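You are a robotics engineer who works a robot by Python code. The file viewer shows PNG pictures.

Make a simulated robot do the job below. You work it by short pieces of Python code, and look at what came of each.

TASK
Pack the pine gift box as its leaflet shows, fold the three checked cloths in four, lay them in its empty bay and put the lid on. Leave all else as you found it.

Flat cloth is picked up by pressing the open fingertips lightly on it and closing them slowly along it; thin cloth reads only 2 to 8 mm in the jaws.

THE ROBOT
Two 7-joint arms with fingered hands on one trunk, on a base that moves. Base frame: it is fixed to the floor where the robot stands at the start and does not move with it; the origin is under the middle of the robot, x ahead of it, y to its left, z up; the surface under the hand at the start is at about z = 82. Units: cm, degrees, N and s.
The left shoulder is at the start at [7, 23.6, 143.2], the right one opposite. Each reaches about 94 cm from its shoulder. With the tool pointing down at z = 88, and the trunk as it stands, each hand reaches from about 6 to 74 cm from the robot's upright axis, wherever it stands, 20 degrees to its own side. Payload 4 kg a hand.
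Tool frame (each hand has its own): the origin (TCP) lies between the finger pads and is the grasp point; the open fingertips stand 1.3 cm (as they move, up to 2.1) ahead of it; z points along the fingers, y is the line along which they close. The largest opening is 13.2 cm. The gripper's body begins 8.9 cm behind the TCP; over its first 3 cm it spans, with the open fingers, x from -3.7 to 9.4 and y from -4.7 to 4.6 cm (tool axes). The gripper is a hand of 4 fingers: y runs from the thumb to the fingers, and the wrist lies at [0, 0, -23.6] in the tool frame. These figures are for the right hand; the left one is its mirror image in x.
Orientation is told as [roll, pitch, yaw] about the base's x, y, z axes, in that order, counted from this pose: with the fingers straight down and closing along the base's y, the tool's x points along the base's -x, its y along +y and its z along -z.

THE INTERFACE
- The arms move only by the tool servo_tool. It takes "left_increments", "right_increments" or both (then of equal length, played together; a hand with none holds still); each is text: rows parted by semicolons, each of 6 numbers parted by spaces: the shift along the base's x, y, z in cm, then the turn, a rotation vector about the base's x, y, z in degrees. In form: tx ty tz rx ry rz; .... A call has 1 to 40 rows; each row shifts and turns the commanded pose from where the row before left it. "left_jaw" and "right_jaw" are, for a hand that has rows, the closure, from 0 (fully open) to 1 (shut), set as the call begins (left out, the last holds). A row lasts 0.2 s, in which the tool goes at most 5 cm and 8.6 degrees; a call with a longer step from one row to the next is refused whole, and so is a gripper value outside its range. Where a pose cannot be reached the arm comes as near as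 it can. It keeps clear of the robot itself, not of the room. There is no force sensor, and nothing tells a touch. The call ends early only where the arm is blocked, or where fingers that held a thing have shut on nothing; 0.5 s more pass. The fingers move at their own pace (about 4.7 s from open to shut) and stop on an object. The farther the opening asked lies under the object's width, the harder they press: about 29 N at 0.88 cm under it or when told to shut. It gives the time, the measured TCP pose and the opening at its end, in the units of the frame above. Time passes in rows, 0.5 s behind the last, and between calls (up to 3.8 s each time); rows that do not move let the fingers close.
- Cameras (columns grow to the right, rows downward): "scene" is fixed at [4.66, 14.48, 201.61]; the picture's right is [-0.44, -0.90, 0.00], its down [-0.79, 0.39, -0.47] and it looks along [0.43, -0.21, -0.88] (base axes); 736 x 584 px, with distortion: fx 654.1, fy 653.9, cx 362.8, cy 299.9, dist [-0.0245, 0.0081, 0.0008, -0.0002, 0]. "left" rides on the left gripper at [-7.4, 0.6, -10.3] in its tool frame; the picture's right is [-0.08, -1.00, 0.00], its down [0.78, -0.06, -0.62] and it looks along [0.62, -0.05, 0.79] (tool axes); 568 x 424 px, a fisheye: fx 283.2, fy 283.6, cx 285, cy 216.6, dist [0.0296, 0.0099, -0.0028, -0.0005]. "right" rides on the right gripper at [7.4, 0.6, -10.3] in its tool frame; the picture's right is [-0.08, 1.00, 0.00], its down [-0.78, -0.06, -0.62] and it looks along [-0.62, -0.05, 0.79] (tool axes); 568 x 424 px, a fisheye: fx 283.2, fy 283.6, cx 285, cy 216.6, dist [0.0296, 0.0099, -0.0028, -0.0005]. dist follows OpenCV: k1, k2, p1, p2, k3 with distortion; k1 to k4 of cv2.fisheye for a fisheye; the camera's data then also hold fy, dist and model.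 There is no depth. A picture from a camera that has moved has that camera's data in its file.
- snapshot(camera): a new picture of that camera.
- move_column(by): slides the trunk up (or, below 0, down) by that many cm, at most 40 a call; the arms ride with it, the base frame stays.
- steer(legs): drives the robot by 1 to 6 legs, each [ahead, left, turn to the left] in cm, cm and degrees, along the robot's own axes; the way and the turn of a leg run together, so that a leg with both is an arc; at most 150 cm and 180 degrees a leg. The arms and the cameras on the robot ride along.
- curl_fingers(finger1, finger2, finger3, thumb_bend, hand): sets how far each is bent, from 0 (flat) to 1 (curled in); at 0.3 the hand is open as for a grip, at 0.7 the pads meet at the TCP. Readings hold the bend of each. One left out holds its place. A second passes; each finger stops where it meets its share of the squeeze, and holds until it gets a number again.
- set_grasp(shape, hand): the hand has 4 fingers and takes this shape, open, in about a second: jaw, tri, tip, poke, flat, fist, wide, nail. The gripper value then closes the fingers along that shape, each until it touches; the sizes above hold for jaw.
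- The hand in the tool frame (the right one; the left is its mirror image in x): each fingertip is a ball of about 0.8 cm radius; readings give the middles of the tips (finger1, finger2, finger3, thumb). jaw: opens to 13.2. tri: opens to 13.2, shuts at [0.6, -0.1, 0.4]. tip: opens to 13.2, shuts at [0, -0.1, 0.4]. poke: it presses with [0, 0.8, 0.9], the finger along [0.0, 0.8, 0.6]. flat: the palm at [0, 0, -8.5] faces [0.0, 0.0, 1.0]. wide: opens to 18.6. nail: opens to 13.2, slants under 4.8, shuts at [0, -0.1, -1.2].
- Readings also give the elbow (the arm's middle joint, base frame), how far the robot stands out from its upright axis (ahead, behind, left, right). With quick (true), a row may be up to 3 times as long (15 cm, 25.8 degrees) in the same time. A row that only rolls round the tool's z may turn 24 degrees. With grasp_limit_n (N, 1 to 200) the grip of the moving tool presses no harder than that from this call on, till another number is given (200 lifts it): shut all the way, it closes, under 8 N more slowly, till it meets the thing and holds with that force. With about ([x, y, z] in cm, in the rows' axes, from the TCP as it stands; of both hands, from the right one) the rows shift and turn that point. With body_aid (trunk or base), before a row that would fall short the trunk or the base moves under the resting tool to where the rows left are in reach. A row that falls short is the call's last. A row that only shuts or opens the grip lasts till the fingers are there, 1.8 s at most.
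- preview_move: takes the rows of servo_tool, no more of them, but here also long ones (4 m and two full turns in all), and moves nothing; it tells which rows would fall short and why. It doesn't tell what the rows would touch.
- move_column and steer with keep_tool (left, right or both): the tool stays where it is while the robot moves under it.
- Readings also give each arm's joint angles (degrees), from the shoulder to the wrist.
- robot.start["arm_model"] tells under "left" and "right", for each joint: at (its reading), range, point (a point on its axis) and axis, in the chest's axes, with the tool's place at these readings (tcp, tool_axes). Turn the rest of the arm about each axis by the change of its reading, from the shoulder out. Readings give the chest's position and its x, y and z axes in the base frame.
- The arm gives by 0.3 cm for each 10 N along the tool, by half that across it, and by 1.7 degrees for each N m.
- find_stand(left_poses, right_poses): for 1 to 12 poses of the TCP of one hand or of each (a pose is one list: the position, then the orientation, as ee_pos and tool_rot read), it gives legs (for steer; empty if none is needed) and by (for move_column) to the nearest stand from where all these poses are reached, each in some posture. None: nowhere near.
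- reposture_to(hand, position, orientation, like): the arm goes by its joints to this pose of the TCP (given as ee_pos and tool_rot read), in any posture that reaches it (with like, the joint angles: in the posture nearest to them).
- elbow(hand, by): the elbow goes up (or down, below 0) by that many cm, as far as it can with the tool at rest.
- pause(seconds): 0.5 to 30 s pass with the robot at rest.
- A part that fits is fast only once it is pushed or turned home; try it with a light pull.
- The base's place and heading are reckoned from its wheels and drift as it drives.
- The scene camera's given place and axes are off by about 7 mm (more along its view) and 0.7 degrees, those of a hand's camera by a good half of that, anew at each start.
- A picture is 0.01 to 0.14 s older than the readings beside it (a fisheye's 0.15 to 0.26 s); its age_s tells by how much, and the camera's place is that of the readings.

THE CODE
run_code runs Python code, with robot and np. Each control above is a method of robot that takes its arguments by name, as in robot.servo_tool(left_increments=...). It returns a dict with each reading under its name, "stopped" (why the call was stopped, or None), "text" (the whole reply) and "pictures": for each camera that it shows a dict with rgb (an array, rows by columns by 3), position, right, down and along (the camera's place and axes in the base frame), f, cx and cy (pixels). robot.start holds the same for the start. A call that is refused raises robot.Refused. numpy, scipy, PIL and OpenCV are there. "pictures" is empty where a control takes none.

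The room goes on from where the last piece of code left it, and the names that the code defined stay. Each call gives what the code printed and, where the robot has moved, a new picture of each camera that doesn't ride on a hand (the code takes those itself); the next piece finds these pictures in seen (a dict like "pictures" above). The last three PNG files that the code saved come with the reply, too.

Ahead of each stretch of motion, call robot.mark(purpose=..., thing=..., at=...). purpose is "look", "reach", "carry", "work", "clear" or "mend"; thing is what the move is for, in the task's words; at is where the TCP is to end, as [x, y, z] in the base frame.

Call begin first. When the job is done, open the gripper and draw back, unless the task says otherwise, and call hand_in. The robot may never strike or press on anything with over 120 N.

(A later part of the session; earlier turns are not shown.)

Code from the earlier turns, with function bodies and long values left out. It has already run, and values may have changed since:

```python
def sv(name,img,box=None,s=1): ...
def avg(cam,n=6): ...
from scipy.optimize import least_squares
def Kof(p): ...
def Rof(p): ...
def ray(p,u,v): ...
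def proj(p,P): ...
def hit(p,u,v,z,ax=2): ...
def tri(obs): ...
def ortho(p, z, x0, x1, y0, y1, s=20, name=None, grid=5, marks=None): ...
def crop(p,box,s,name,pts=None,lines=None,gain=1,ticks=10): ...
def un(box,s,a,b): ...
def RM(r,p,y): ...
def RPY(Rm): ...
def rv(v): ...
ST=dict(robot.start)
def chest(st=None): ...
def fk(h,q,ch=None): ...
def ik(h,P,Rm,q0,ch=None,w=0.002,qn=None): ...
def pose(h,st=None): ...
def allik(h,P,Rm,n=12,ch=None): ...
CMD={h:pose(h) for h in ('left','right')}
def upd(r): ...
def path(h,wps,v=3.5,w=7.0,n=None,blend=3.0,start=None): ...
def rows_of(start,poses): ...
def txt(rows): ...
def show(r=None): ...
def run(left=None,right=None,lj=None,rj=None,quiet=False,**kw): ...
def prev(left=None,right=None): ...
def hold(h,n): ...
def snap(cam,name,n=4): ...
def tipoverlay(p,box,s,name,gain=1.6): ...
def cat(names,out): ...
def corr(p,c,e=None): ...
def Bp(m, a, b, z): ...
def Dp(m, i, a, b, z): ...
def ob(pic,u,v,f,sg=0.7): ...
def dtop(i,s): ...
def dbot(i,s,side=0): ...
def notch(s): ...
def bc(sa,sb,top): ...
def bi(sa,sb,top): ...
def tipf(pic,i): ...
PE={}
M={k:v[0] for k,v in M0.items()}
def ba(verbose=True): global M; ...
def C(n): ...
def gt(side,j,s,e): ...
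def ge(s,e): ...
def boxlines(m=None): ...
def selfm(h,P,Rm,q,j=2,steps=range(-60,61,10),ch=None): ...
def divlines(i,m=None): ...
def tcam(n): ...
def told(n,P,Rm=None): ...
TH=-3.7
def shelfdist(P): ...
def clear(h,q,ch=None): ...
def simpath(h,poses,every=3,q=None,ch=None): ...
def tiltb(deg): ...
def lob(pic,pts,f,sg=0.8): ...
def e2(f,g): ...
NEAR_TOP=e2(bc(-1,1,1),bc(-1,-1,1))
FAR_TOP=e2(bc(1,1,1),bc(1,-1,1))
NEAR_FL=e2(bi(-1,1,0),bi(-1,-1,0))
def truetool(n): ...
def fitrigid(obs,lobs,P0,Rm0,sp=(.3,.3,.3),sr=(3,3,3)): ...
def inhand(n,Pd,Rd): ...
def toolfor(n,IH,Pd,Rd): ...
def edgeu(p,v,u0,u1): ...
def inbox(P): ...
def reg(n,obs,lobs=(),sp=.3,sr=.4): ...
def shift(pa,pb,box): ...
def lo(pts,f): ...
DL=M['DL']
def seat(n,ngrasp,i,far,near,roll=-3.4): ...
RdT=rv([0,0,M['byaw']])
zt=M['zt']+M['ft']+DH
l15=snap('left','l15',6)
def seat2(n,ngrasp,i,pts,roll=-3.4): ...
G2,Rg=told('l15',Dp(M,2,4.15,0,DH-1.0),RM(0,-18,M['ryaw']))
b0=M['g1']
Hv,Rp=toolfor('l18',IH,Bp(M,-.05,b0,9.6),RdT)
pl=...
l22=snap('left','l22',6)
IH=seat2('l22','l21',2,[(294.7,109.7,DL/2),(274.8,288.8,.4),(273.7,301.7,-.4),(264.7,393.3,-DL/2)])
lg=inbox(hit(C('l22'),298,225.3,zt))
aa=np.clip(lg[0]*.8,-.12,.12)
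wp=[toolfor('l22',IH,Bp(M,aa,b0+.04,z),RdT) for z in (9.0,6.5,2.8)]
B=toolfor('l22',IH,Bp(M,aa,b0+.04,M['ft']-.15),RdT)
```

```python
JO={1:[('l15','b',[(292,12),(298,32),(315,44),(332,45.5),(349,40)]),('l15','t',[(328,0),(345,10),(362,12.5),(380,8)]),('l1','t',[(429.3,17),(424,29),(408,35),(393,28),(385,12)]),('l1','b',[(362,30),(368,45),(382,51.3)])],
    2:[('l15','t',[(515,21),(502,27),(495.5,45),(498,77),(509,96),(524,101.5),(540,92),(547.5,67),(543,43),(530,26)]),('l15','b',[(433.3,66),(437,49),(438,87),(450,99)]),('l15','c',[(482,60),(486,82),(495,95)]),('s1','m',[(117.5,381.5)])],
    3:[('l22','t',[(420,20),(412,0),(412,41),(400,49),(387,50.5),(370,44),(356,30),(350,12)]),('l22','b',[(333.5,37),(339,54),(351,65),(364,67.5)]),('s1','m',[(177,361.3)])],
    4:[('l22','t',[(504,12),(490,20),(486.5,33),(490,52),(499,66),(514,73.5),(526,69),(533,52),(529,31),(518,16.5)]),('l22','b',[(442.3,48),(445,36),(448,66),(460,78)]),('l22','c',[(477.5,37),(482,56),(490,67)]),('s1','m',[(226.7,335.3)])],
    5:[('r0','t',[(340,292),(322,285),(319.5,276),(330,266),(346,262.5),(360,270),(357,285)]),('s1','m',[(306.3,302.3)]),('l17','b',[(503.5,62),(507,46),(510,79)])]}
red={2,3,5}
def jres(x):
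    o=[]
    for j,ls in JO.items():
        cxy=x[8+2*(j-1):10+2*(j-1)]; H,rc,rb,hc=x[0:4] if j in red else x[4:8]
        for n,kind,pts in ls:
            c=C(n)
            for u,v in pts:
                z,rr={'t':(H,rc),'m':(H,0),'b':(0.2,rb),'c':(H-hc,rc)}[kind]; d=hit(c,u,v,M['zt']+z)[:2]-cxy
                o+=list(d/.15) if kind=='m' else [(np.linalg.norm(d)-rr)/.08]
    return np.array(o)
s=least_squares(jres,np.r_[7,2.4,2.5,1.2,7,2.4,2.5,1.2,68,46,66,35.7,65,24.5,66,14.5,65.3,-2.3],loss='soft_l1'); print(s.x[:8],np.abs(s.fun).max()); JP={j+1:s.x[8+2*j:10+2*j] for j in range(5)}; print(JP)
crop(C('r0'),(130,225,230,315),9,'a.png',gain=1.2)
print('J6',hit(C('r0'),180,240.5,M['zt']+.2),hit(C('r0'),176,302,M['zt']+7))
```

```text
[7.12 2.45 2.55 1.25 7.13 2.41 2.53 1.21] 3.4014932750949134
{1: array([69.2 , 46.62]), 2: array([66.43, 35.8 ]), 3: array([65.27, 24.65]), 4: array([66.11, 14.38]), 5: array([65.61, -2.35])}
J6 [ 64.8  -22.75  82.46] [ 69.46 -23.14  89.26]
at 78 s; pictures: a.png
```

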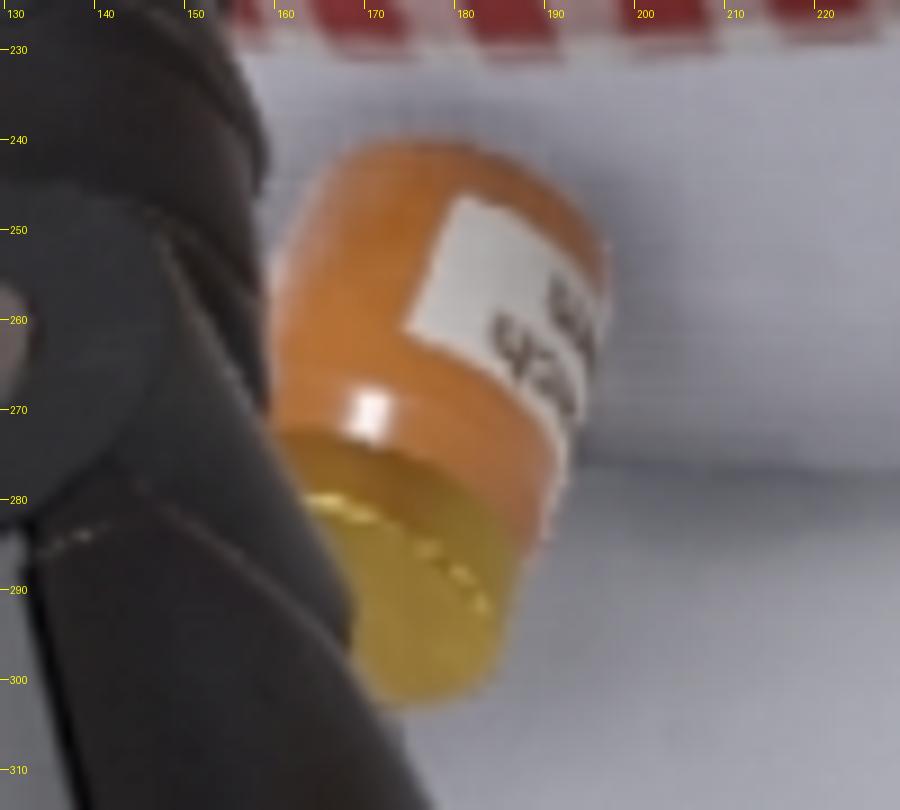

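```python
JP[6]=np.array([67.1,-23.7])
def fingerpts(ty,thumb=False):
    f=(abs(ty)-(2.42 if thumb else 2.2))/5.15
    if thumb: a=np.array([[-2.42,.35],[-3.27,-1.48],[-4.98,-4.41]]); b=np.array([[-7.55,.45],[-7.02,-1.64],[-5.6,-4.72]]); base=[-3.2,-9]
    else: a=np.array([[2.2,.47],[3.59,-1.22],[4.52,-4.46]]); b=np.array([[7.37,.47],[6.77,-1.81],[5.51,-5.0]]); base=[3.3,-9.3]
    q=a+(b-a)*f; q[1,1]-=.5*f*(1-f); return np.vstack([q,base])
def handspheres(h,tys,tth):
    out=[]
    for x,ty,th in ((-2.3,tys[0],0),(0,tys[1],0),(2.3,tys[2],0),(0,tth,1)):
        q=fingerpts(ty,th); rr=[.95,1.2,1.35,1.35] if th else [.8,1.08,1.25,1.25]
        for k in range(3):
            for t in (0,.33,.66):
                y,z=q[k]+(q[k+1]-q[k])*t; out.append([x,y,z,rr[k] if t==0 else ([1.0,1.1,1.25] if th else [.85,.95,1.1])[k]])
    for x in (-1.3,1.3):
        for y in (-2.3,0,2.3):
            for z in (-10.5,-13): out.append([x,y,z,2.6])
    s=-1 if h=='left' else 1
    out+=[[s*7.7,.6,-10.7,2.0],[s*5,.6,-11.5,1.2]]
    return np.array(out)
def boxobs():
    W,Lh,w,Hh=M['BW']/2,M['BL']/2,M['wt'],M['BH']; top=M['ft']+M['DH']
    B=[([W-w,-Lh,0],[W,Lh,Hh]),([-W,-Lh,0],[-W+w,Lh,Hh]),([-W,Lh-w,0],[W,Lh,Hh]),([-W,-Lh,0],[W,-Lh+w,Hh]),([-.4,-3.3,0],[.2,Lh,top]),([-.85,Lh-w-.76,0],[.85,Lh,6.25])]
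    for j in range(3):
        b=M['g1']-j*M['gp']; B+=[([-W,b-.3,0],[W,b+.3,top]),([W-w-.76,b-.85,0],[W,b+.85,6.25]),([-W,b-.85,0],[-W+w+.76,b+.85,6.25])]
    return np.array(B,float)
BO=boxobs()
def boxclear(S,P,Rm):
    c=(S[:,:3]@Rm.T+P-[M['bx'],M['by'],M['zt']])@rv([0,0,M['byaw']])
    d=np.maximum(BO[None,:,0]-c[:,None],c[:,None]-BO[None,:,1]); dd=np.linalg.norm(np.maximum(d,0),axis=2)+np.minimum(d.max(2),0)
    return (dd.min(1)-S[:,3]).min()
def JR(yaw,p,flip):
    """hand leaning by p toward the robot, turned by yaw; flip: thumb on the left"""
    return rv([0,0,yaw])@rv([0,-p,0])@RM(0,0,180 if flip else 0)
def tcp_on_jar(xy,ztop,Rm,depth=1.0): return np.r_[xy,ztop-depth]-Rm@[0,0,.45]
CELL={(r,c):(r*4.26,[17.7,9.14,.58][c]) for r in (1,-1) for c in range(3)}
Sc=handspheres('left',(2.6,3.2,2.6),3.35); So=handspheres('left',(3.6,3.6,3.6),3.75)
for p in (22,):
  for cell,(a,b) in CELL.items():
    for flip in (0,1):
        best=[]
        for yaw in range(-60,61,10):
            Rm=JR(M['byaw']+yaw,p,flip); bb=(-9,)
            for da in np.arange(-.9,.91,.3):
                for db in np.arange(-.9,.91,.3):
                    P=tcp_on_jar(Bp(M,a+da,b+db,0)[:2],M['zt']+M['ft']+7.12+.4,Rm)
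                    bb=max(bb,(round(min(boxclear(Sc,P,Rm),boxclear(So,P,Rm)),2)-.02*(abs(da)+abs(db)),round(da,1),round(db,1)))
            best.append((yaw,)+bb)
        print(cell,'flip',flip,' '.join('%d:%.2f(%.1f,%.1f)'%x for x in best if x[1]>-.25))
```

```text
(1, 0) flip 0 40:-0.17(0.6,-0.9)
(1, 0) flip 1 -40:-0.09(0.6,-0.9) 50:-0.22(-0.9,0.6)
(1, 1) flip 0 -50:-0.22(-0.9,-0.6) -40:-0.06(-0.9,-0.9) -30:-0.11(-0.6,-0.9) -20:-0.03(-0.3,-0.9) -10:0.15(-0.0,-0.9) 0:0.18(-0.0,-0.6) 10:0.18(-0.0,-0.3) 20:0.27(0.3,-0.0) 30:0.24(0.9,-0.0) 40:-0.07(0.6,-0.0)
(1, 1) flip 1 -40:-0.07(0.6,-0.0) -30:0.24(0.9,-0.0) -20:0.27(0.3,-0.0) -10:0.18(-0.0,0.3) 0:0.18(-0.0,0.6) 10:0.14(-0.0,0.9) 20:-0.03(-0.3,0.9) 30:-0.11(-0.6,0.9) 40:-0.07(-0.9,0.9) 50:-0.22(-0.9,0.6)
(1, 2) flip 0 -50:-0.22(-0.9,-0.6) -40:-0.06(-0.9,-0.9) -30:-0.11(-0.6,-0.9) -20:-0.03(-0.3,-0.9) -10:0.15(-0.0,-0.9) 0:0.18(-0.0,-0.6) 10:0.18(-0.0,-0.3) 20:0.27(0.3,-0.0) 30:0.24(0.9,-0.0) 40:-0.07(0.6,-0.0)
(1, 2) flip 1 -40:-0.07(0.6,-0.0) -30:0.24(0.9,-0.0) -20:0.27(0.3,-0.0) -10:0.18(-0.0,0.3) 0:0.18(-0.0,0.6) 10:0.15(-0.0,0.9) 20:-0.03(-0.3,0.9) 30:-0.11(-0.6,0.9) 40:-0.07(-0.9,0.9) 50:-0.22(-0.9,0.6)
(-1, 0) flip 0 
(-1, 0) flip 1 50:-0.17(0.9,0.6)
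(-1, 1) flip 0 -50:-0.05(0.9,-0.9) -40:-0.05(0.6,-0.9) -30:-0.10(-0.0,-0.9) -20:-0.03(-0.0,-0.9) -10:0.15(-0.0,-0.9) 0:0.17(0.6,-0.6) 10:-0.02(0.9,-0.0)
(-1, 1) flip 1 -10:-0.02(0.9,-0.0) 0:0.17(0.6,0.6) 10:0.14(-0.0,0.9) 20:-0.03(-0.0,0.9) 30:-0.10(-0.0,0.9) 40:-0.06(0.6,0.9) 50:-0.05(0.9,0.9)
(-1, 2) flip 0 -50:-0.05(0.9,-0.9) -40:-0.05(0.6,-0.9) -30:-0.10(-0.0,-0.9) -20:-0.03(-0.0,-0.9) -10:0.15(-0.0,-0.9) 0:0.17(0.6,-0.6) 10:-0.02(0.9,-0.0)
(-1, 2) flip 1 -10:-0.02(0.9,-0.0) 0:0.17(0.6,0.6) 10:0.15(-0.0,0.9) 20:-0.03(-0.0,0.9) 30:-0.10(-0.0,0.9) 40:-0.06(0.6,0.9) 50:-0.05(0.9,0.9)
at 78 s; pictures: none, as the robot has not moved
```

```python
from scipy.optimize import minimize
def opt(cell,flip,p,rel,h='left'):
    a,b=CELL[cell]; Sc=handspheres(h,(2.6,3.2,2.6),3.35); So=handspheres(h,(3.5,3.5,3.5),3.65); res=[]
    def f(x):
        yaw,da,db,tx,ty=x; T=rv([tx,ty,0]); Rm=T@JR(M['byaw']+yaw,p,flip)
        base=Bp(M,a+da,b+db,M['ft']+rel+2.55*np.radians(np.hypot(tx,ty))); P=base+T@[0,0,7.12-1.0]-Rm@[0,0,.45]
        cl=min(boxclear(Sc,P,Rm),boxclear(So,P,Rm)); top=inbox(base+T@[0,0,5.5])
        pen=sum(max(0,abs(v)-.9) for v in (da,db,top[0]-a,top[1]-b))+max(0,np.hypot(tx,ty)-5)
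        return -cl+3*pen+.05*(da*da+db*db)
    for y0 in (-50,-35,0,35,50):
        s=minimize(f,[y0,0,0,0,0],method='Nelder-Mead',options=dict(initial_simplex=np.array([y0,0,-.3,0,0])+np.vstack([np.zeros(5),np.diag([8,.6,-.6,3,3])]),maxfev=500)); res.append((round(-s.fun,2),s.x))
    for r_ in sorted(res,key=lambda t:-t[0])[:2]: print(cell,'flip',flip,'p',p,'rel',rel,r_)
for cell in ((1,0),(-1,0)):
    for flip in (0,1):
        for p in (12,22): opt(cell,flip,p,.8)
c0,C0=chest()
for dz in (0,-8,-15):
    ch=(c0+[0,0,dz],C0); print('trunk',dz)
    for j,h,q0 in ((1,'left',[30,5,30,60,20,-70,30]),(2,'left',[30,5,20,60,20,-70,30]),(4,'left',[30,5,-20,60,20,-70,70]),(5,'right',[30,0,-10,60,0,-70,-60]),(6,'right',[30,0,0,60,0,-70,-80])):
        for p in (22,30):
            Rm=JR(-3,p,0); P=tcp_on_jar(JP[j],M['zt']+7.12,Rm); q,e=ik(h,P,Rm,q0,ch); print(j,p,np.round(q),round(e,1),clear(h,q,ch),fk(h,q,ch)[2][[3,4,5]].round().tolist())
```

```text
(1, 0) flip 0 p 12 rel 0.8 (np.float64(0.36), array([56.66, -0.84, -0.44,  4.89,  0.89]))
(1, 0) flip 0 p 12 rel 0.8 (np.float64(0.28), array([ 7.79, -0.06, -0.42,  4.98, -0.49]))
(1, 0) flip 0 p 22 rel 0.8 (np.float64(0.37), array([13.14, -0.29, -0.42,  5.  , -0.2 ]))
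(1, 0) flip 0 p 22 rel 0.8 (np.float64(0.25), array([51.33, -0.77, -0.71,  2.14,  4.35]))
(1, 0) flip 1 p 12 rel 0.8 (np.float64(0.61), array([-42.9 ,  -0.8 ,  -0.67,   2.03,   4.57]))
(1, 0) flip 1 p 12 rel 0.8 (np.float64(0.59), array([-36.52,  -0.3 ,  -0.63,   3.01,   4.  ]))
(1, 0) flip 1 p 22 rel 0.8 (np.float64(0.31), array([77.22, -0.44,  0.38, -1.58, -4.74]))
(1, 0) flip 1 p 22 rel 0.8 (np.float64(0.3), array([-44.79,  -0.46,  -0.86,   0.12,   5.  ]))
(-1, 0) flip 0 p 12 rel 0.8 (np.float64(0.26), array([ 6.57,  0.57, -0.45,  4.82,  1.32]))
(-1, 0) flip 0 p 12 rel 0.8 (np.float64(0.22), array([ 5.14,  0.06, -0.45,  4.75,  1.57]))
(-1, 0) flip 0 p 22 rel 0.8 (np.float64(0.21), array([10.79,  0.8 , -0.43,  4.93,  0.8 ]))
(-1, 0) flip 0 p 22 rel 0.8 (np.float64(0.03), array([-78.85,   0.65,  -0.49,   4.44,   2.29]))
(-1, 0) flip 1 p 12 rel 0.8 (np.float64(0.61), array([48.11,  0.72, -0.76, -4.49,  2.19]))
(-1, 0) flip 1 p 12 rel 0.8 (np.float64(0.61), array([47.59,  0.73, -0.72, -4.55,  2.07]))
(-1, 0) flip 1 p 22 rel 0.8 (np.float64(0.3), array([40.62,  0.61, -0.68, -4.96,  0.66]))
(-1, 0) flip 1 p 22 rel 0.8 (np.float64(0.29), array([40.73,  0.51, -0.75, -4.86,  1.19]))
trunk 0
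1 22 [ 40.   4.  39.  49.  16. -65.  34.] 0.0 (np.float64(-0.3), 'j5') [[31.0, 28.0, 118.0], [55.0, 41.0, 112.0], [60.0, 47.0, 111.0]]
1 30 [ 37.  -0.  48.  56.   8. -62.  32.] 0.0 (np.float64(2.4), 'j5') [[29.0, 26.0, 117.0], [52.0, 42.0, 111.0], [57.0, 47.0, 109.0]]
2 22 [ 28.  -7.  28.  69.  24. -70.  37.] 0.0 (np.float64(1.1), 'j5') [[26.0, 21.0, 114.0], [52.0, 31.0, 112.0], [57.0, 36.0, 111.0]]
2 30 [ 26. -13.  37.  75.  14. -64.  36.] 0.0 (np.float64(2.8), 'j6') [[24.0, 18.0, 113.0], [49.0, 31.0, 110.0], [54.0, 36.0, 109.0]]
4 22 [ 20.  -8.  -8.  72.  20. -70.  76.] 0.0 (np.float64(1.3), 'j6') [[22.0, 18.0, 112.0], [49.0, 13.0, 110.0], [57.0, 15.0, 111.0]]
4 30 [ 14.  -7.  -7.  78.  16. -62.  78.] 0.0 (np.float64(2.8), 'j6') [[19.0, 19.0, 111.0], [46.0, 14.0, 109.0], [54.0, 15.0, 109.0]]
5 22 [ 28.  -4. -33.  64.   5. -72. -59.] 0.0 (np.float64(1.3), 'j6') [[25.0, -19.0, 114.0], [50.0, -5.0, 111.0], [57.0, -2.0, 111.0]]
5 30 [ 25.  -1. -40.  69.  12. -66. -59.] 0.0 (np.float64(2.8), 'j6') [[24.0, -21.0, 113.0], [46.0, -5.0, 109.0], [54.0, -2.0, 109.0]]
6 22 [ 21.   2.  -3.  73.  -2. -71. -82.] 0.0 (np.float64(1.3), 'j6') [[22.0, -25.0, 112.0], [50.0, -24.0, 110.0], [58.0, -23.0, 111.0]]
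6 30 [ 15.   3.  -4.  78.  -0. -63. -82.] 0.0 (np.float64(2.8), 'j6') [[19.0, -25.0, 111.0], [47.0, -24.0, 109.0], [55.0, -23.0, 109.0]]
trunk -8
1 22 [ 39.   4.  32.  62.  23. -78.  33.] 0.0 (np.float64(1.4), 'j5') [[31.0, 27.0, 110.0], [55.0, 41.0, 111.0], [60.0, 47.0, 111.0]]
1 30 [ 37.  -2.  42.  70.  16. -74.  30.] 0.0 (np.float64(3.3), 'j5') [[30.0, 25.0, 109.0], [52.0, 41.0, 109.0], [57.0, 47.0, 109.0]]
2 22 [ 27.  -3.  18.  80.  31. -83.  38.] 0.0 (np.float64(1.3), 'j6') [[26.0, 22.0, 106.0], [52.0, 30.0, 110.0], [57.0, 36.0, 111.0]]
2 30 [ 25. -11.  29.  86.  24. -76.  34.] 0.0 (np.float64(2.8), 'j6') [[24.0, 18.0, 105.0], [49.0, 30.0, 109.0], [54.0, 36.0, 109.0]]
4 22 [ 22.  -4. -14.  83.  27. -83.  74.] 0.0 (np.float64(1.3), 'j6') [[23.0, 20.0, 104.0], [50.0, 13.0, 109.0], [57.0, 15.0, 111.0]]
4 30 [ 16.  -5. -12.  89.  24. -75.  75.] 0.0 (np.float64(2.8), 'j6') [[20.0, 20.0, 103.0], [47.0, 13.0, 107.0], [54.0, 15.0, 109.0]]
5 22 [ 29.  -3. -32.  76.   1. -84. -57.] 0.0 (np.float64(1.3), 'j6') [[26.0, -20.0, 106.0], [50.0, -6.0, 109.0], [57.0, -2.0, 111.0]]
5 30 [ 27.   2. -40.  81.   7. -78. -55.] 0.0 (np.float64(2.8), 'j6') [[25.0, -23.0, 105.0], [47.0, -6.0, 107.0], [54.0, -2.0, 109.0]]
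6 22 [ 22.   2.  -2.  84.  -3. -84. -83.] 0.0 (np.float64(1.3), 'j6') [[23.0, -24.0, 104.0], [51.0, -24.0, 109.0], [58.0, -23.0, 111.0]]
6 30 [ 16.   3.  -3.  89.  -2. -76. -82.] 0.0 (np.float64(2.8), 'j6') [[20.0, -25.0, 103.0], [48.0, -24.0, 107.0], [55.0, -23.0, 109.0]]
trunk -15
1 22 [ 39.   7.  25.  70.  26. -89.  35.] 0.0 (np.float64(2.9), 'j5') [[31.0, 29.0, 103.0], [56.0, 41.0, 109.0], [60.0, 47.0, 111.0]]
1 30 [ 37.   0.  35.  77.  22. -84.  31.] 0.0 (np.float64(4.3), 'j5') [[30.0, 26.0, 102.0], [53.0, 41.0, 108.0], [57.0, 47.0, 109.0]]
2 22 [ 28.   2.  11.  87.  32. -94.  44.] 0.0 (np.float64(1.3), 'j6') [[26.0, 25.0, 99.0], [52.0, 31.0, 108.0], [57.0, 36.0, 111.0]]
2 30 [ 25.  -5.  19.  93.  31. -87.  38.] 0.0 (np.float64(2.8), 'j6') [[25.0, 22.0, 98.0], [50.0, 30.0, 107.0], [54.0, 36.0, 109.0]]
4 22 [ 26.  -0. -18.  90.  29. -94.  77.] 0.0 (np.float64(1.3), 'j6') [[25.0, 22.0, 98.0], [50.0, 13.0, 107.0], [57.0, 15.0, 111.0]]
4 30 [ 20.  -1. -18.  96.  29. -86.  76.] 0.0 (np.float64(2.8), 'j6') [[22.0, 22.0, 97.0], [47.0, 13.0, 106.0], [54.0, 15.0, 109.0]]
5 22 [ 31.  -4. -29.  83.  -2. -94. -56.] 0.0 (np.float64(1.3), 'j6') [[27.0, -20.0, 100.0], [51.0, -6.0, 108.0], [57.0, -2.0, 111.0]]
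5 30 [ 29.   2. -37.  89.   2. -88. -52.] 0.0 (np.float64(2.8), 'j6') [[26.0, -23.0, 99.0], [48.0, -6.0, 106.0], [54.0, -2.0, 109.0]]
6 22 [ 25.   1.  -1.  91.  -3. -94. -83.] 0.0 (np.float64(1.3), 'j6') [[24.0, -24.0, 98.0], [51.0, -24.0, 107.0], [58.0, -23.0, 111.0]]
6 30 [ 19.   2.  -2.  96.  -3. -86. -82.] 0.0 (np.float64(2.8), 'j6') [[21.0, -25.0, 96.0], [48.0, -24.0, 106.0], [55.0, -23.0, 109.0]]
at 78 s; pictures: none, as the robot has not moved
```

```python
def shelfdist(P):
    q=rv([0,0,-TH])@(np.array(P)-[55.2,42.4,0]); lo=np.array([0,-97.5,115.3]); hi=np.array([22,0,120.0])
    return np.linalg.norm(np.maximum(0,np.maximum(lo-q,q-hi)))
DEP=1.1; PJ=28
def placepose(cell,rel,yaw,da,db,tx,ty,p=PJ):
    a,b=CELL[cell]; T=rv([tx,ty,0]); Rm=T@JR(M['byaw']+yaw,p,0)
    base=Bp(M,a+da,b+db,M['ft']+rel+2.55*np.radians(np.hypot(tx,ty))); return base+T@[0,0,7.12-DEP]-Rm@[0,0,.45],Rm
def opt2(cell,rel,h='left',tmax=5,omax=.9,y0s=(-15,0,15)):
    a,b=CELL[cell]; Sc=handspheres(h,(2.65,3.2,2.65),3.35); So=handspheres(h,(3.5,3.5,3.5),3.65); res=[]
    def f(x):
        P,Rm=placepose(cell,rel,*x); cl=min(boxclear(Sc,P,Rm),boxclear(So,P,Rm)); top=inbox(P+Rm@[0,0,.45])
        pen=sum(max(0,abs(v)-omax) for v in (x[1],x[2],top[0]-a,top[1]-b))+max(0,np.hypot(x[3],x[4])-tmax)
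        return -min(cl,.45)+3*pen+.08*(x[1]**2+x[2]**2)+.002*(x[3]**2+x[4]**2)+.0001*x[0]**2
    for y0 in y0s:
        s=minimize(f,[y0,0,0,0,0],method='Nelder-Mead',options=dict(initial_simplex=np.array([y0,0,-.3,0,0])+np.vstack([np.zeros(5),np.diag([8,.6,-.6,3,3])]),maxfev=500)); res.append((s.fun,s.x))
    x=min(res,key=lambda t:t[0])[1]; P,Rm=placepose(cell,rel,*x); print(cell,h,rel,x,'clear',round(boxclear(Sc,P,Rm),2),round(boxclear(So,P,Rm),2)); return x
PL={}
for cell,rel,h in (((1,0),.8,'left'),((-1,0),.9,'left'),((1,1),.5,'left'),((-1,1),.5,'left'),((1,2),.5,'right'),((-1,2),.5,'right')):
    PL[cell]=(rel,opt2(cell,rel,h,tmax=7 if cell[1]==0 else 3))
JLEFT={j:JP[j].copy() for j in JP}
def check(h,poses,opening,held=None,skip=None,every=0):
    ty=opening/2+.8; S=handspheres(h,(ty,)*3,ty+.15); q=np.array(ST[h+'_joint angles'],float) if not hasattr(check,'q') or check.q is None else check.q
    w={'shelf':(99,),'box':(99,),'jars':(99,),'jarbox':(99,),'ik':(0,),'q6':(0,)}
    for i,(P,Rm) in enumerate(poses):
        q,e=ik(h,P,Rm,q); c=clear(h,q); w['shelf']=min(w['shelf'],(float(c[0]),c[1],i)); w['ik']=max(w['ik'],(round(e,1),i)); w['q6']=max(w['q6'],(round(abs(q[5])),i))
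        w['box']=min(w['box'],(round(float(boxclear(S,P,Rm)),2),i)); cs=S[:,:3]@Rm.T+P
        for j,xy in JLEFT.items():
            if j==skip: continue
            d=np.hypot(np.maximum(np.linalg.norm(cs[:,:2]-xy,axis=1)-2.55,0),np.maximum(cs[:,2]-M['zt']-7.9,0))-S[:,3]; w['jars']=min(w['jars'],(round(float(d.min()),1),j,i))
        if held is not None: w['jarbox']=min(w['jarbox'],(round(float(boxclear(held,P,Rm)),2),i))
    check.q=q; print(w)
def jarspheres(p=PJ):
    Rm=JR(0,p,0); out=[]
    for z in (-(7.12-DEP)+.3,-3.5,-1.5,DEP-.3):
        for t in np.linspace(0,2*np.pi,12,endpoint=False): out.append(np.r_[Rm.T@[2.25*np.cos(t),2.25*np.sin(t),z]+[0,0,.45],.3])
    return np.array(out)
JS=jarspheres()
def grasp_pose(j,yaw,off=(0,0,0)):
    Rm=JR(yaw,PJ,0); return tcp_on_jar(JP[j],M['zt']+7.12,Rm,DEP)+off,Rm
def approach(j,yaw,off=(0,0,0)):
    G,Rg=grasp_pose(j,yaw,off); f=rv([0,0,yaw])@[1,0,0]
    return [(G-5*f+[0,0,6.3],JR(yaw,42,0)),(G-1.2*f+[0,0,2.3],JR(yaw,35,0),2.2)],(G,Rg,1.2)
def carry(j,yaw,cell,G,off=(0,0,0)):
    f=rv([0,0,yaw])@[1,0,0]; P,Rm=placepose(cell,PL[cell][0],*PL[cell][1]); P=P+off
    return [(G-.7*f+[0,0,1.8],JR(yaw,33,0),1.5),(G-3.3*f+[0,0,10],JR(yaw,44,0),2.5),(np.r_[P[:2],98.7],Rm),(np.r_[P[:2],96],Rm,2)],(P,Rm,1.5)
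P,Rm=CMD['left']
ap,gr=approach(2,-3)
pl=path('left',[(P+[0,0,4],None,2),(P+[1,1,8],JR(-3,28,0))]+ap+[gr]); check.q=None; check('left',pl[:6],1.8); check('left',pl[6:],8,skip=2)
ca,pc=carry(2,-3,(1,0),gr[0]); pl=path('left',ca+[pc],start=gr[:2]); check('left',pl,4.9,held=JS,skip=2)
```

```text
(1, 0) left 0.8 [16.11  0.16 -0.29  5.67 -3.38] clear 0.46 0.43
(-1, 0) left 0.9 [11.19  0.29 -0.49  4.23  5.58] clear 0.32 0.21
(1, 1) left 0.5 [16.22  0.15 -0.33 -1.96  2.17] clear 0.55 0.45
(-1, 1) left 0.5 [ 2.34  0.63 -0.9  -1.28  2.68] clear 0.4 0.4
(1, 2) right 0.5 [17.54  0.18 -0.21 -1.59  2.34] clear 0.57 0.45
(-1, 2) right 0.5 [ 2.33  0.62 -0.9  -1.28  2.71] clear 0.4 0.4
{'shelf': (4.4, 'j6', 2), 'box': (0.04, 0), 'jars': (6.3, 2, 5), 'jarbox': (99,), 'ik': (np.float64(0.0), 5), 'q6': (82, 3)}
{'shelf': (1.7, 'j6', 5), 'box': (1.24, 0), 'jars': (2.4, 1, 7), 'jarbox': (99,), 'ik': (np.float64(0.0), 7), 'q6': (71, 0)}
{'shelf': (1.0, 'cam', 7), 'box': (0.46, 15), 'jars': (3.3, 1, 0), 'jarbox': (0.76, 15), 'ik': (np.float64(0.0), 15), 'q6': (74, 9)}
at 78 s; pictures: none, as the robot has not moved
```

```python
def carry(j,yaw,cell,G,off=(0,0,0)):
    f=rv([0,0,yaw])@[1,0,0]; P,Rm=placepose(cell,PL[cell][0],*PL[cell][1]); P=P+off
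    return [(G-.7*f+[0,0,1.8],JR(yaw,33,0),1.5),(G-3.3*f+[0,0,9.9],JR(yaw,41,0),2.5),(np.r_[P[:2],98.5],Rm),(np.r_[P[:2],95.5],Rm,2)],(P,Rm,1.5)
def circ(xy,z,r,n=24):
    q=[np.r_[xy[0]+r*np.cos(t),xy[1]+r*np.sin(t),z] for t in np.linspace(0,2*np.pi,n+1)]; return [(q[i],q[i+1]) for i in range(n)]
OFFL=np.array([-.08,.1,0])
ap,gr=approach(2,-3,OFFL)
robot.mark(purpose='reach',thing='red jar',at=list(gr[0]))
r=run(left=path('left',[(P+[0,0,4],None,2),(P+[1,1,8],JR(-3,28,0))]+ap,v=3),lj=0.42)
l25=snap('left','l25',4); PE['l25']=np.r_[-OFFL,0,0,0]
crop(C('l25'),(0,0,568,424),2.5,'a.png',gain=1.2,ticks=20,lines=circ(JP[2],M['zt']+7.12,2.45)+circ(JP[1],M['zt']+7.12,2.42)+circ(JP[3],M['zt']+7.12,2.45)+boxlines())
```

```text
left [64.82 36.   91.  ] [-0.1, -35.1, -3.1] open 7.63 err [-0.12  0.02  0.02] 0.2 q [13.5, -2.1, 27.0, 84.1, -21.5, -62.9, 80.7] elb [17.8, 23.73, 110.0]
right [48.17 -7.41 98.43] [0.0, -0.3, 0.2] open 13.2 err [-0.03 -0.05 -0.02] 0.1 q [9.9, -6.7, -17.6, 103.7, -7.9, -115.0, -64.5] elb [15.9, -18.6, 109.77]
t 81.4 base [0.31, 0.0, 0.1] chest [0.41, 0.11, 143.12] stopped None
at 81 s; pictures: scene, a.png
```

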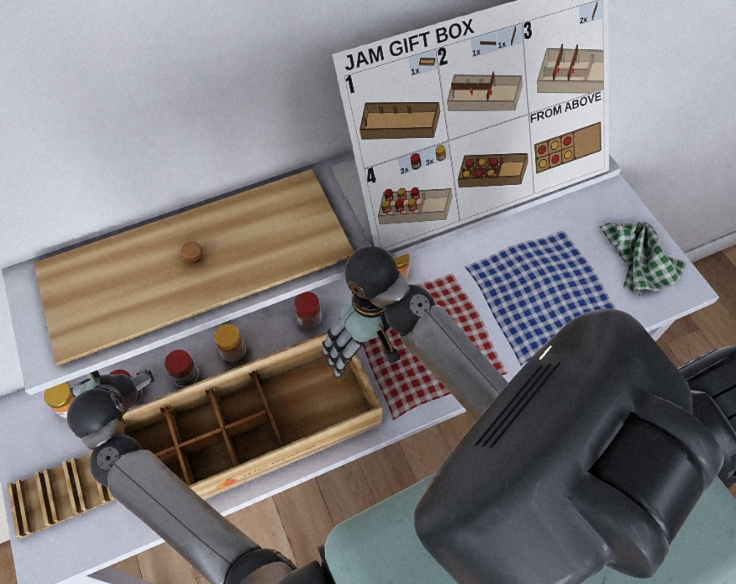

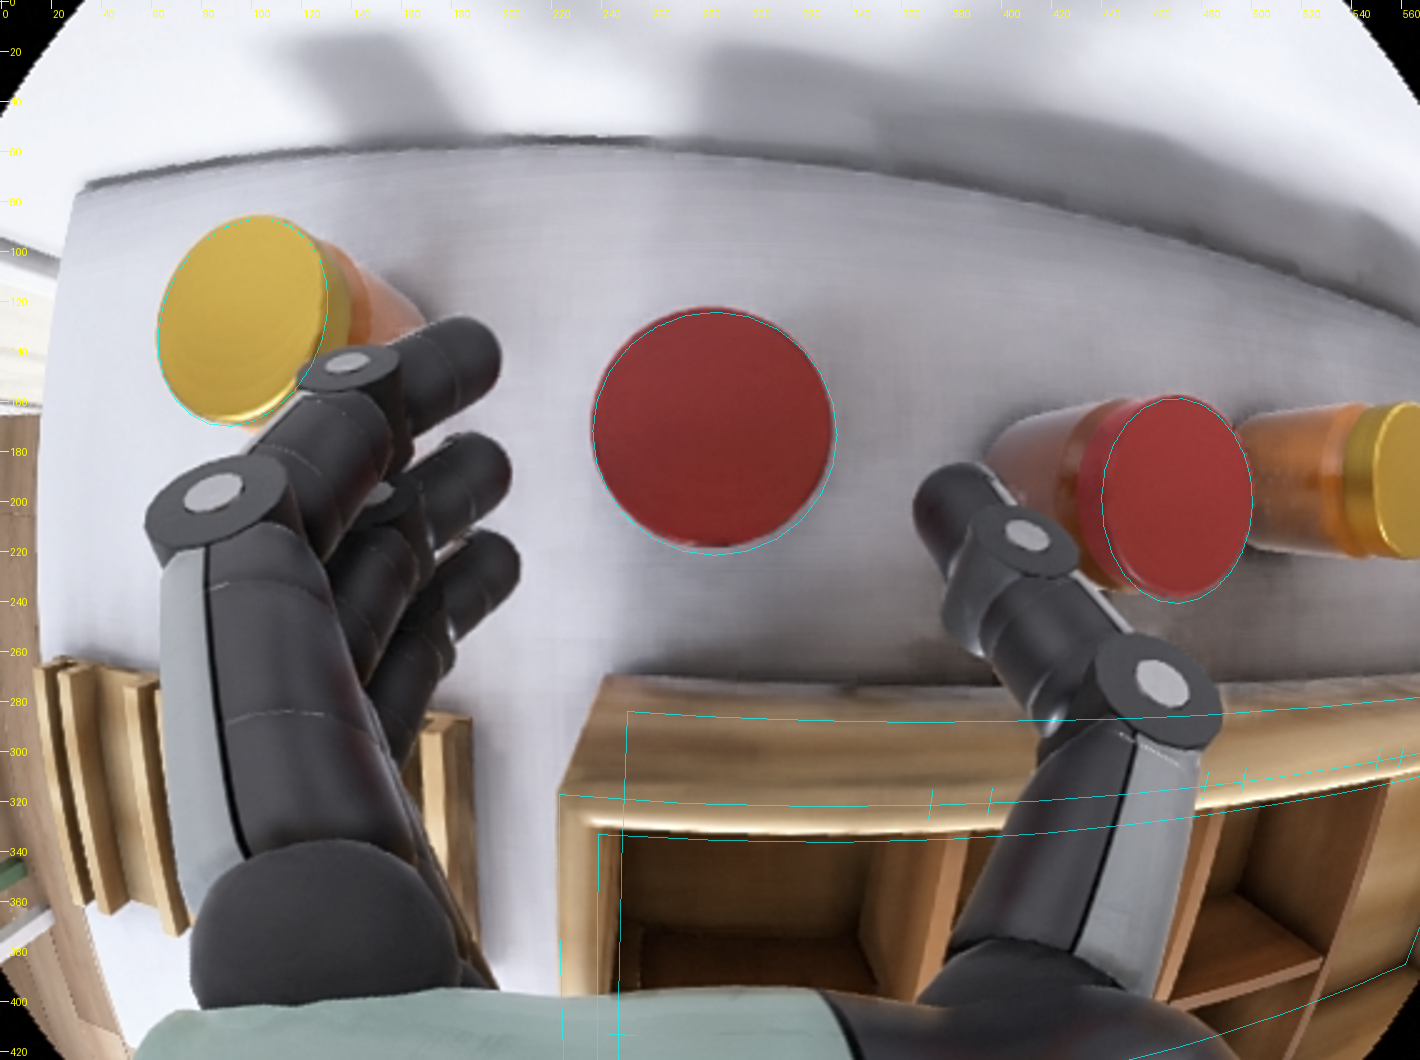

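```python
G=gr[0]+[.15,0,-.1]; Rg=gr[1]
r=run(left=path('left',[(G,Rg)],v=1.3,w=3,blend=2),lj=0.53,quiet=True)
r=run(left=hold('left',4),lj=1.0,grasp_limit_n=15)
print(ST['left_fingertips'])
l26=snap('left','l26',4); PE['l26']=PE['l25'].copy()
crop(C('l26'),(0,0,568,424),2.5,'a.png',gain=1.2,ticks=20,lines=circ(JP[2],M['zt']+7.12,2.45))
ca,pc=carry(2,-3,(1,0),G,OFFL); pl=path('left',ca+[pc]); check.q=None; check('left',pl,4.9,held=JS,skip=2); prev(left=pl)
```

```text
left [66.22 36.02 88.51] [0.2, -27.9, -3.3] open 3.89 err [-0.07  0.1  -0.07] 0.3 q [18.4, 1.9, 21.5, 74.4, -15.9, -65.7, 80.7] elb [20.7, 25.8, 111.21]
right [48.18 -7.41 98.42] [0.0, -0.3, 0.2] open 13.2 err [-0.02 -0.05 -0.03] 0.1 q [9.9, -6.7, -17.6, 103.8, -7.9, -115.0, -64.5] elb [15.9, -18.61, 109.8]
t 85.3 base [0.31, 0.0, 0.1] chest [0.44, 0.12, 143.12] stopped None
[[-2.23, 2.07, 0.49], [0.01, 3.09, 0.58], [2.28, 2.57, 0.52], [0.0, -3.02, 0.37]]
{'shelf': (1.1, 'cam', 7), 'box': (0.41, 15), 'jars': (3.2, 1, 0), 'jarbox': (0.62, 6), 'ik': (np.float64(0.0), 15), 'q6': (76, 9)}
every row is in reach
left fingertips at the last pose, as now bent (base frame): [[55.7, 35.9, 91.5], [53.5, 36.5, 90.3], [51.7, 35.7, 89.1], [54.9, 30.5, 89.9]]
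at 85 s; pictures: scene, a.png
```

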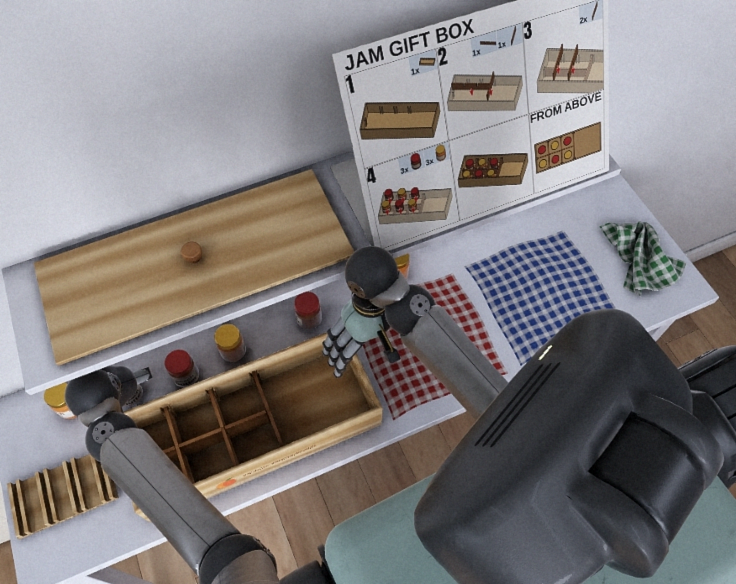

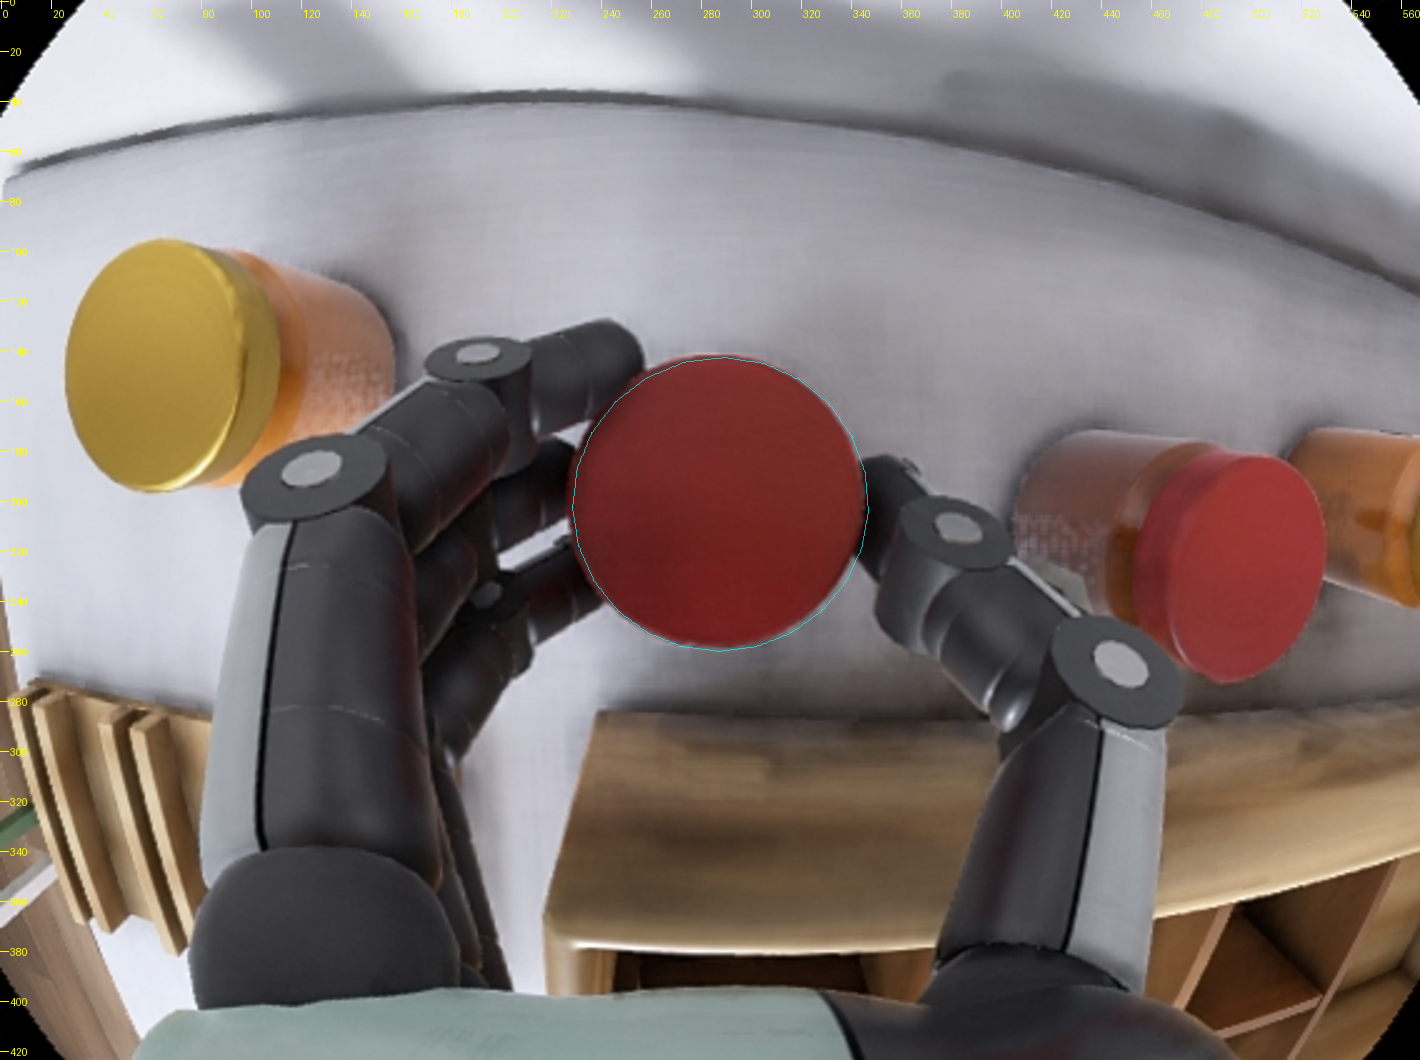

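```python
robot.mark(purpose='carry',thing='red jar',at=list(pc[0]))
r=run(left=path('left',ca[:3],v=3))
l27=snap('left','l27',4); PE['l27']=PE['l25'].copy()
def heldlines(n,h='left',p=PJ):
    tP,tR=truetool(n); Rj=tR@JR(0,p,0).T; c=tP+tR@[0,0,.45]; out=[]
    for z,rr in ((DEP,2.45),(DEP-7.12,2.55)):
        q=[c+Rj@[rr*np.cos(t),rr*np.sin(t),z] for t in np.linspace(0,2*np.pi,25)]; out+=[(q[i],q[i+1]) for i in range(24)]
    return out
crop(C('l27'),(0,0,568,424),2.5,'a.png',gain=1.2,ticks=20,lines=heldlines('l27')+boxlines()); print(ST['left_fingertips'])
```

```text
left [53.96 33.4  98.46] [5.7, -32.4, 9.9] open 3.94 err [-0.13 -0.01 -0.04] 0.1 q [-5.2, 12.5, -0.5, 115.7, 6.4, -79.9, 100.0] elb [6.99, 31.0, 109.11]
right [48.2  -7.4  98.43] [0.0, -0.3, 0.2] open 13.2 err [ 0.   -0.04 -0.02] 0.1 q [10.0, -6.7, -17.6, 103.6, -7.9, -115.0, -64.5] elb [15.9, -18.61, 109.8]
t 88.0 base [0.31, 0.0, 0.1] chest [0.38, 0.12, 143.1] stopped None
[[-2.23, 2.07, 0.49], [0.01, 3.09, 0.58], [2.28, 2.57, 0.52], [0.02, -3.01, 0.26]]
at 88 s; pictures: scene, a.png
```

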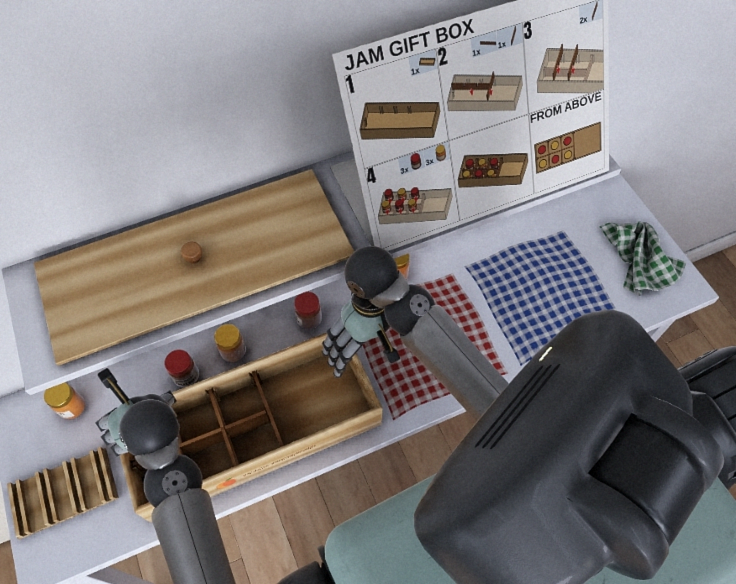

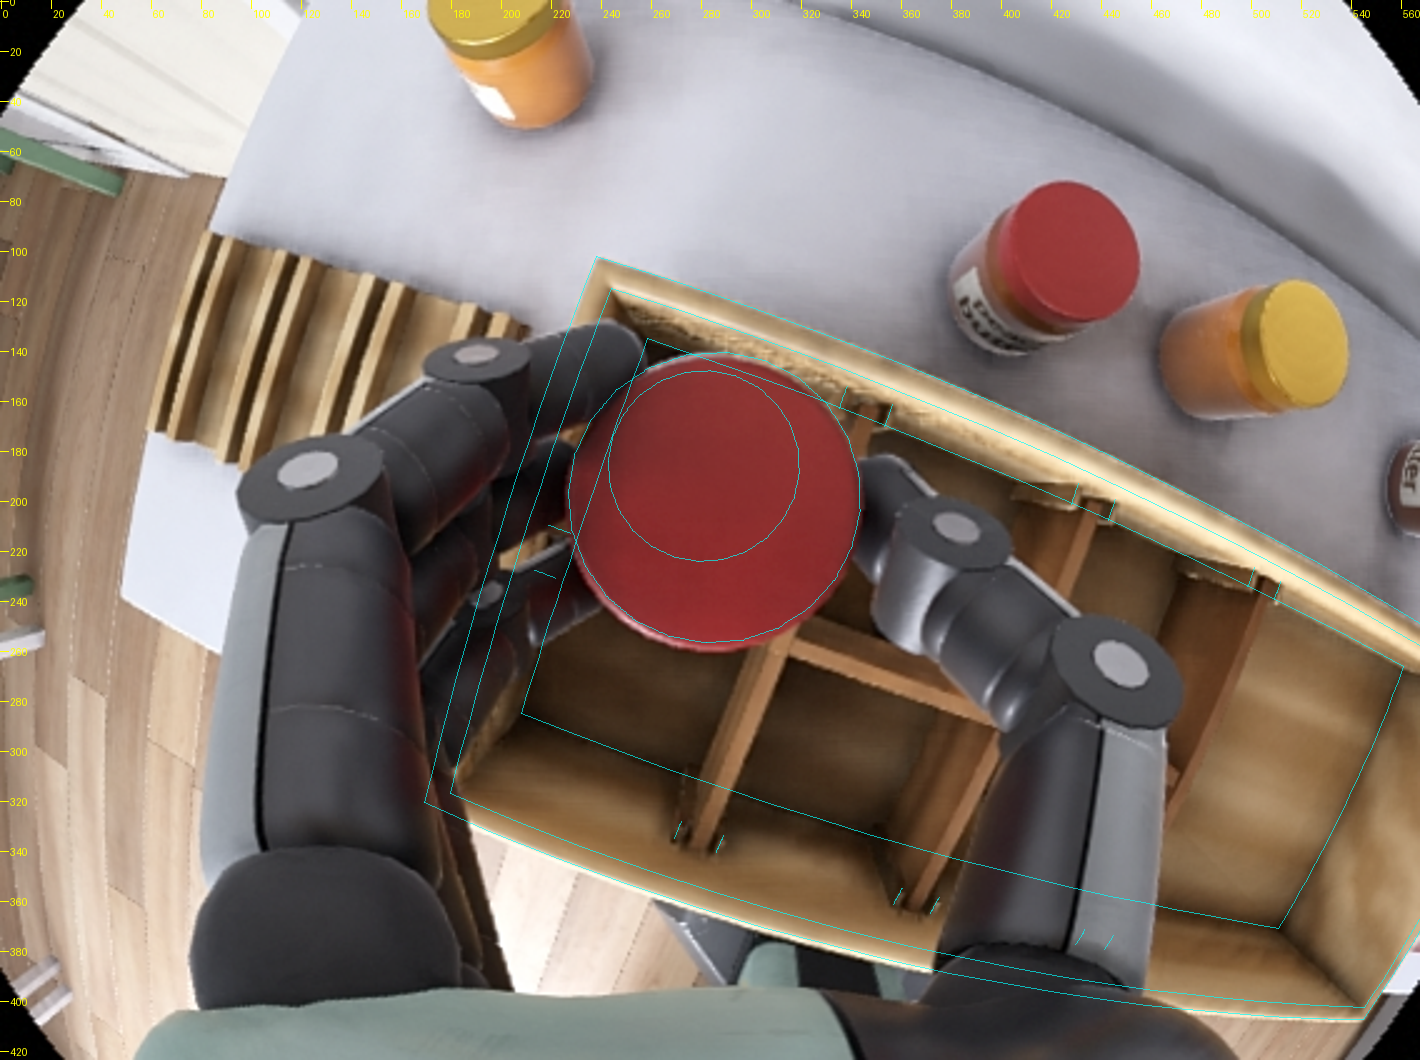

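```python
Pp=pc[0]+[0,0,-.15]
r=run(left=path('left',[(Pp+[0,0,2.5],pc[1],2),(Pp,pc[1],1)],blend=2))
robot.mark(purpose='clear',thing='red jar',at=list(Pp+[0,0,6]))
r=run(left=hold('left',3),lj=0.595,quiet=True); print(ST['left_opening'],ST['left_fingertips'])
l28=snap('left','l28',4); PE['l28']=PE['l25'].copy()
crop(C('l28'),(0,0,568,424),2.5,'a.png',gain=1.3,ticks=20,lines=circ(Bp(M,*CELL[(1,0)],0),M['zt']+M['ft']+7.12,2.45)+boxlines())
```

```text
left [53.99 33.43 90.48] [5.5, -32.4, 9.9] open 3.96 err [-0.1   0.02  0.14] 0.2 q [-7.2, 12.1, -2.2, 104.9, 6.7, -67.0, 101.6] elb [5.79, 30.71, 109.1]
right [48.15 -7.43 98.41] [0.0, -0.3, 0.2] open 13.2 err [-0.05 -0.07 -0.04] 0.1 q [10.0, -6.7, -17.6, 103.5, -7.9, -114.9, -64.5] elb [15.9, -18.61, 109.8]
t 90.0 base [0.31, 0.0, 0.1] chest [0.28, 0.06, 143.16] stopped None
5.43 [[-2.35, 3.37, 0.51], [0.02, 3.56, 0.45], [2.34, 3.43, 0.64], [-0.05, -3.72, 0.34]]
at 92 s; pictures: scene, a.png
```

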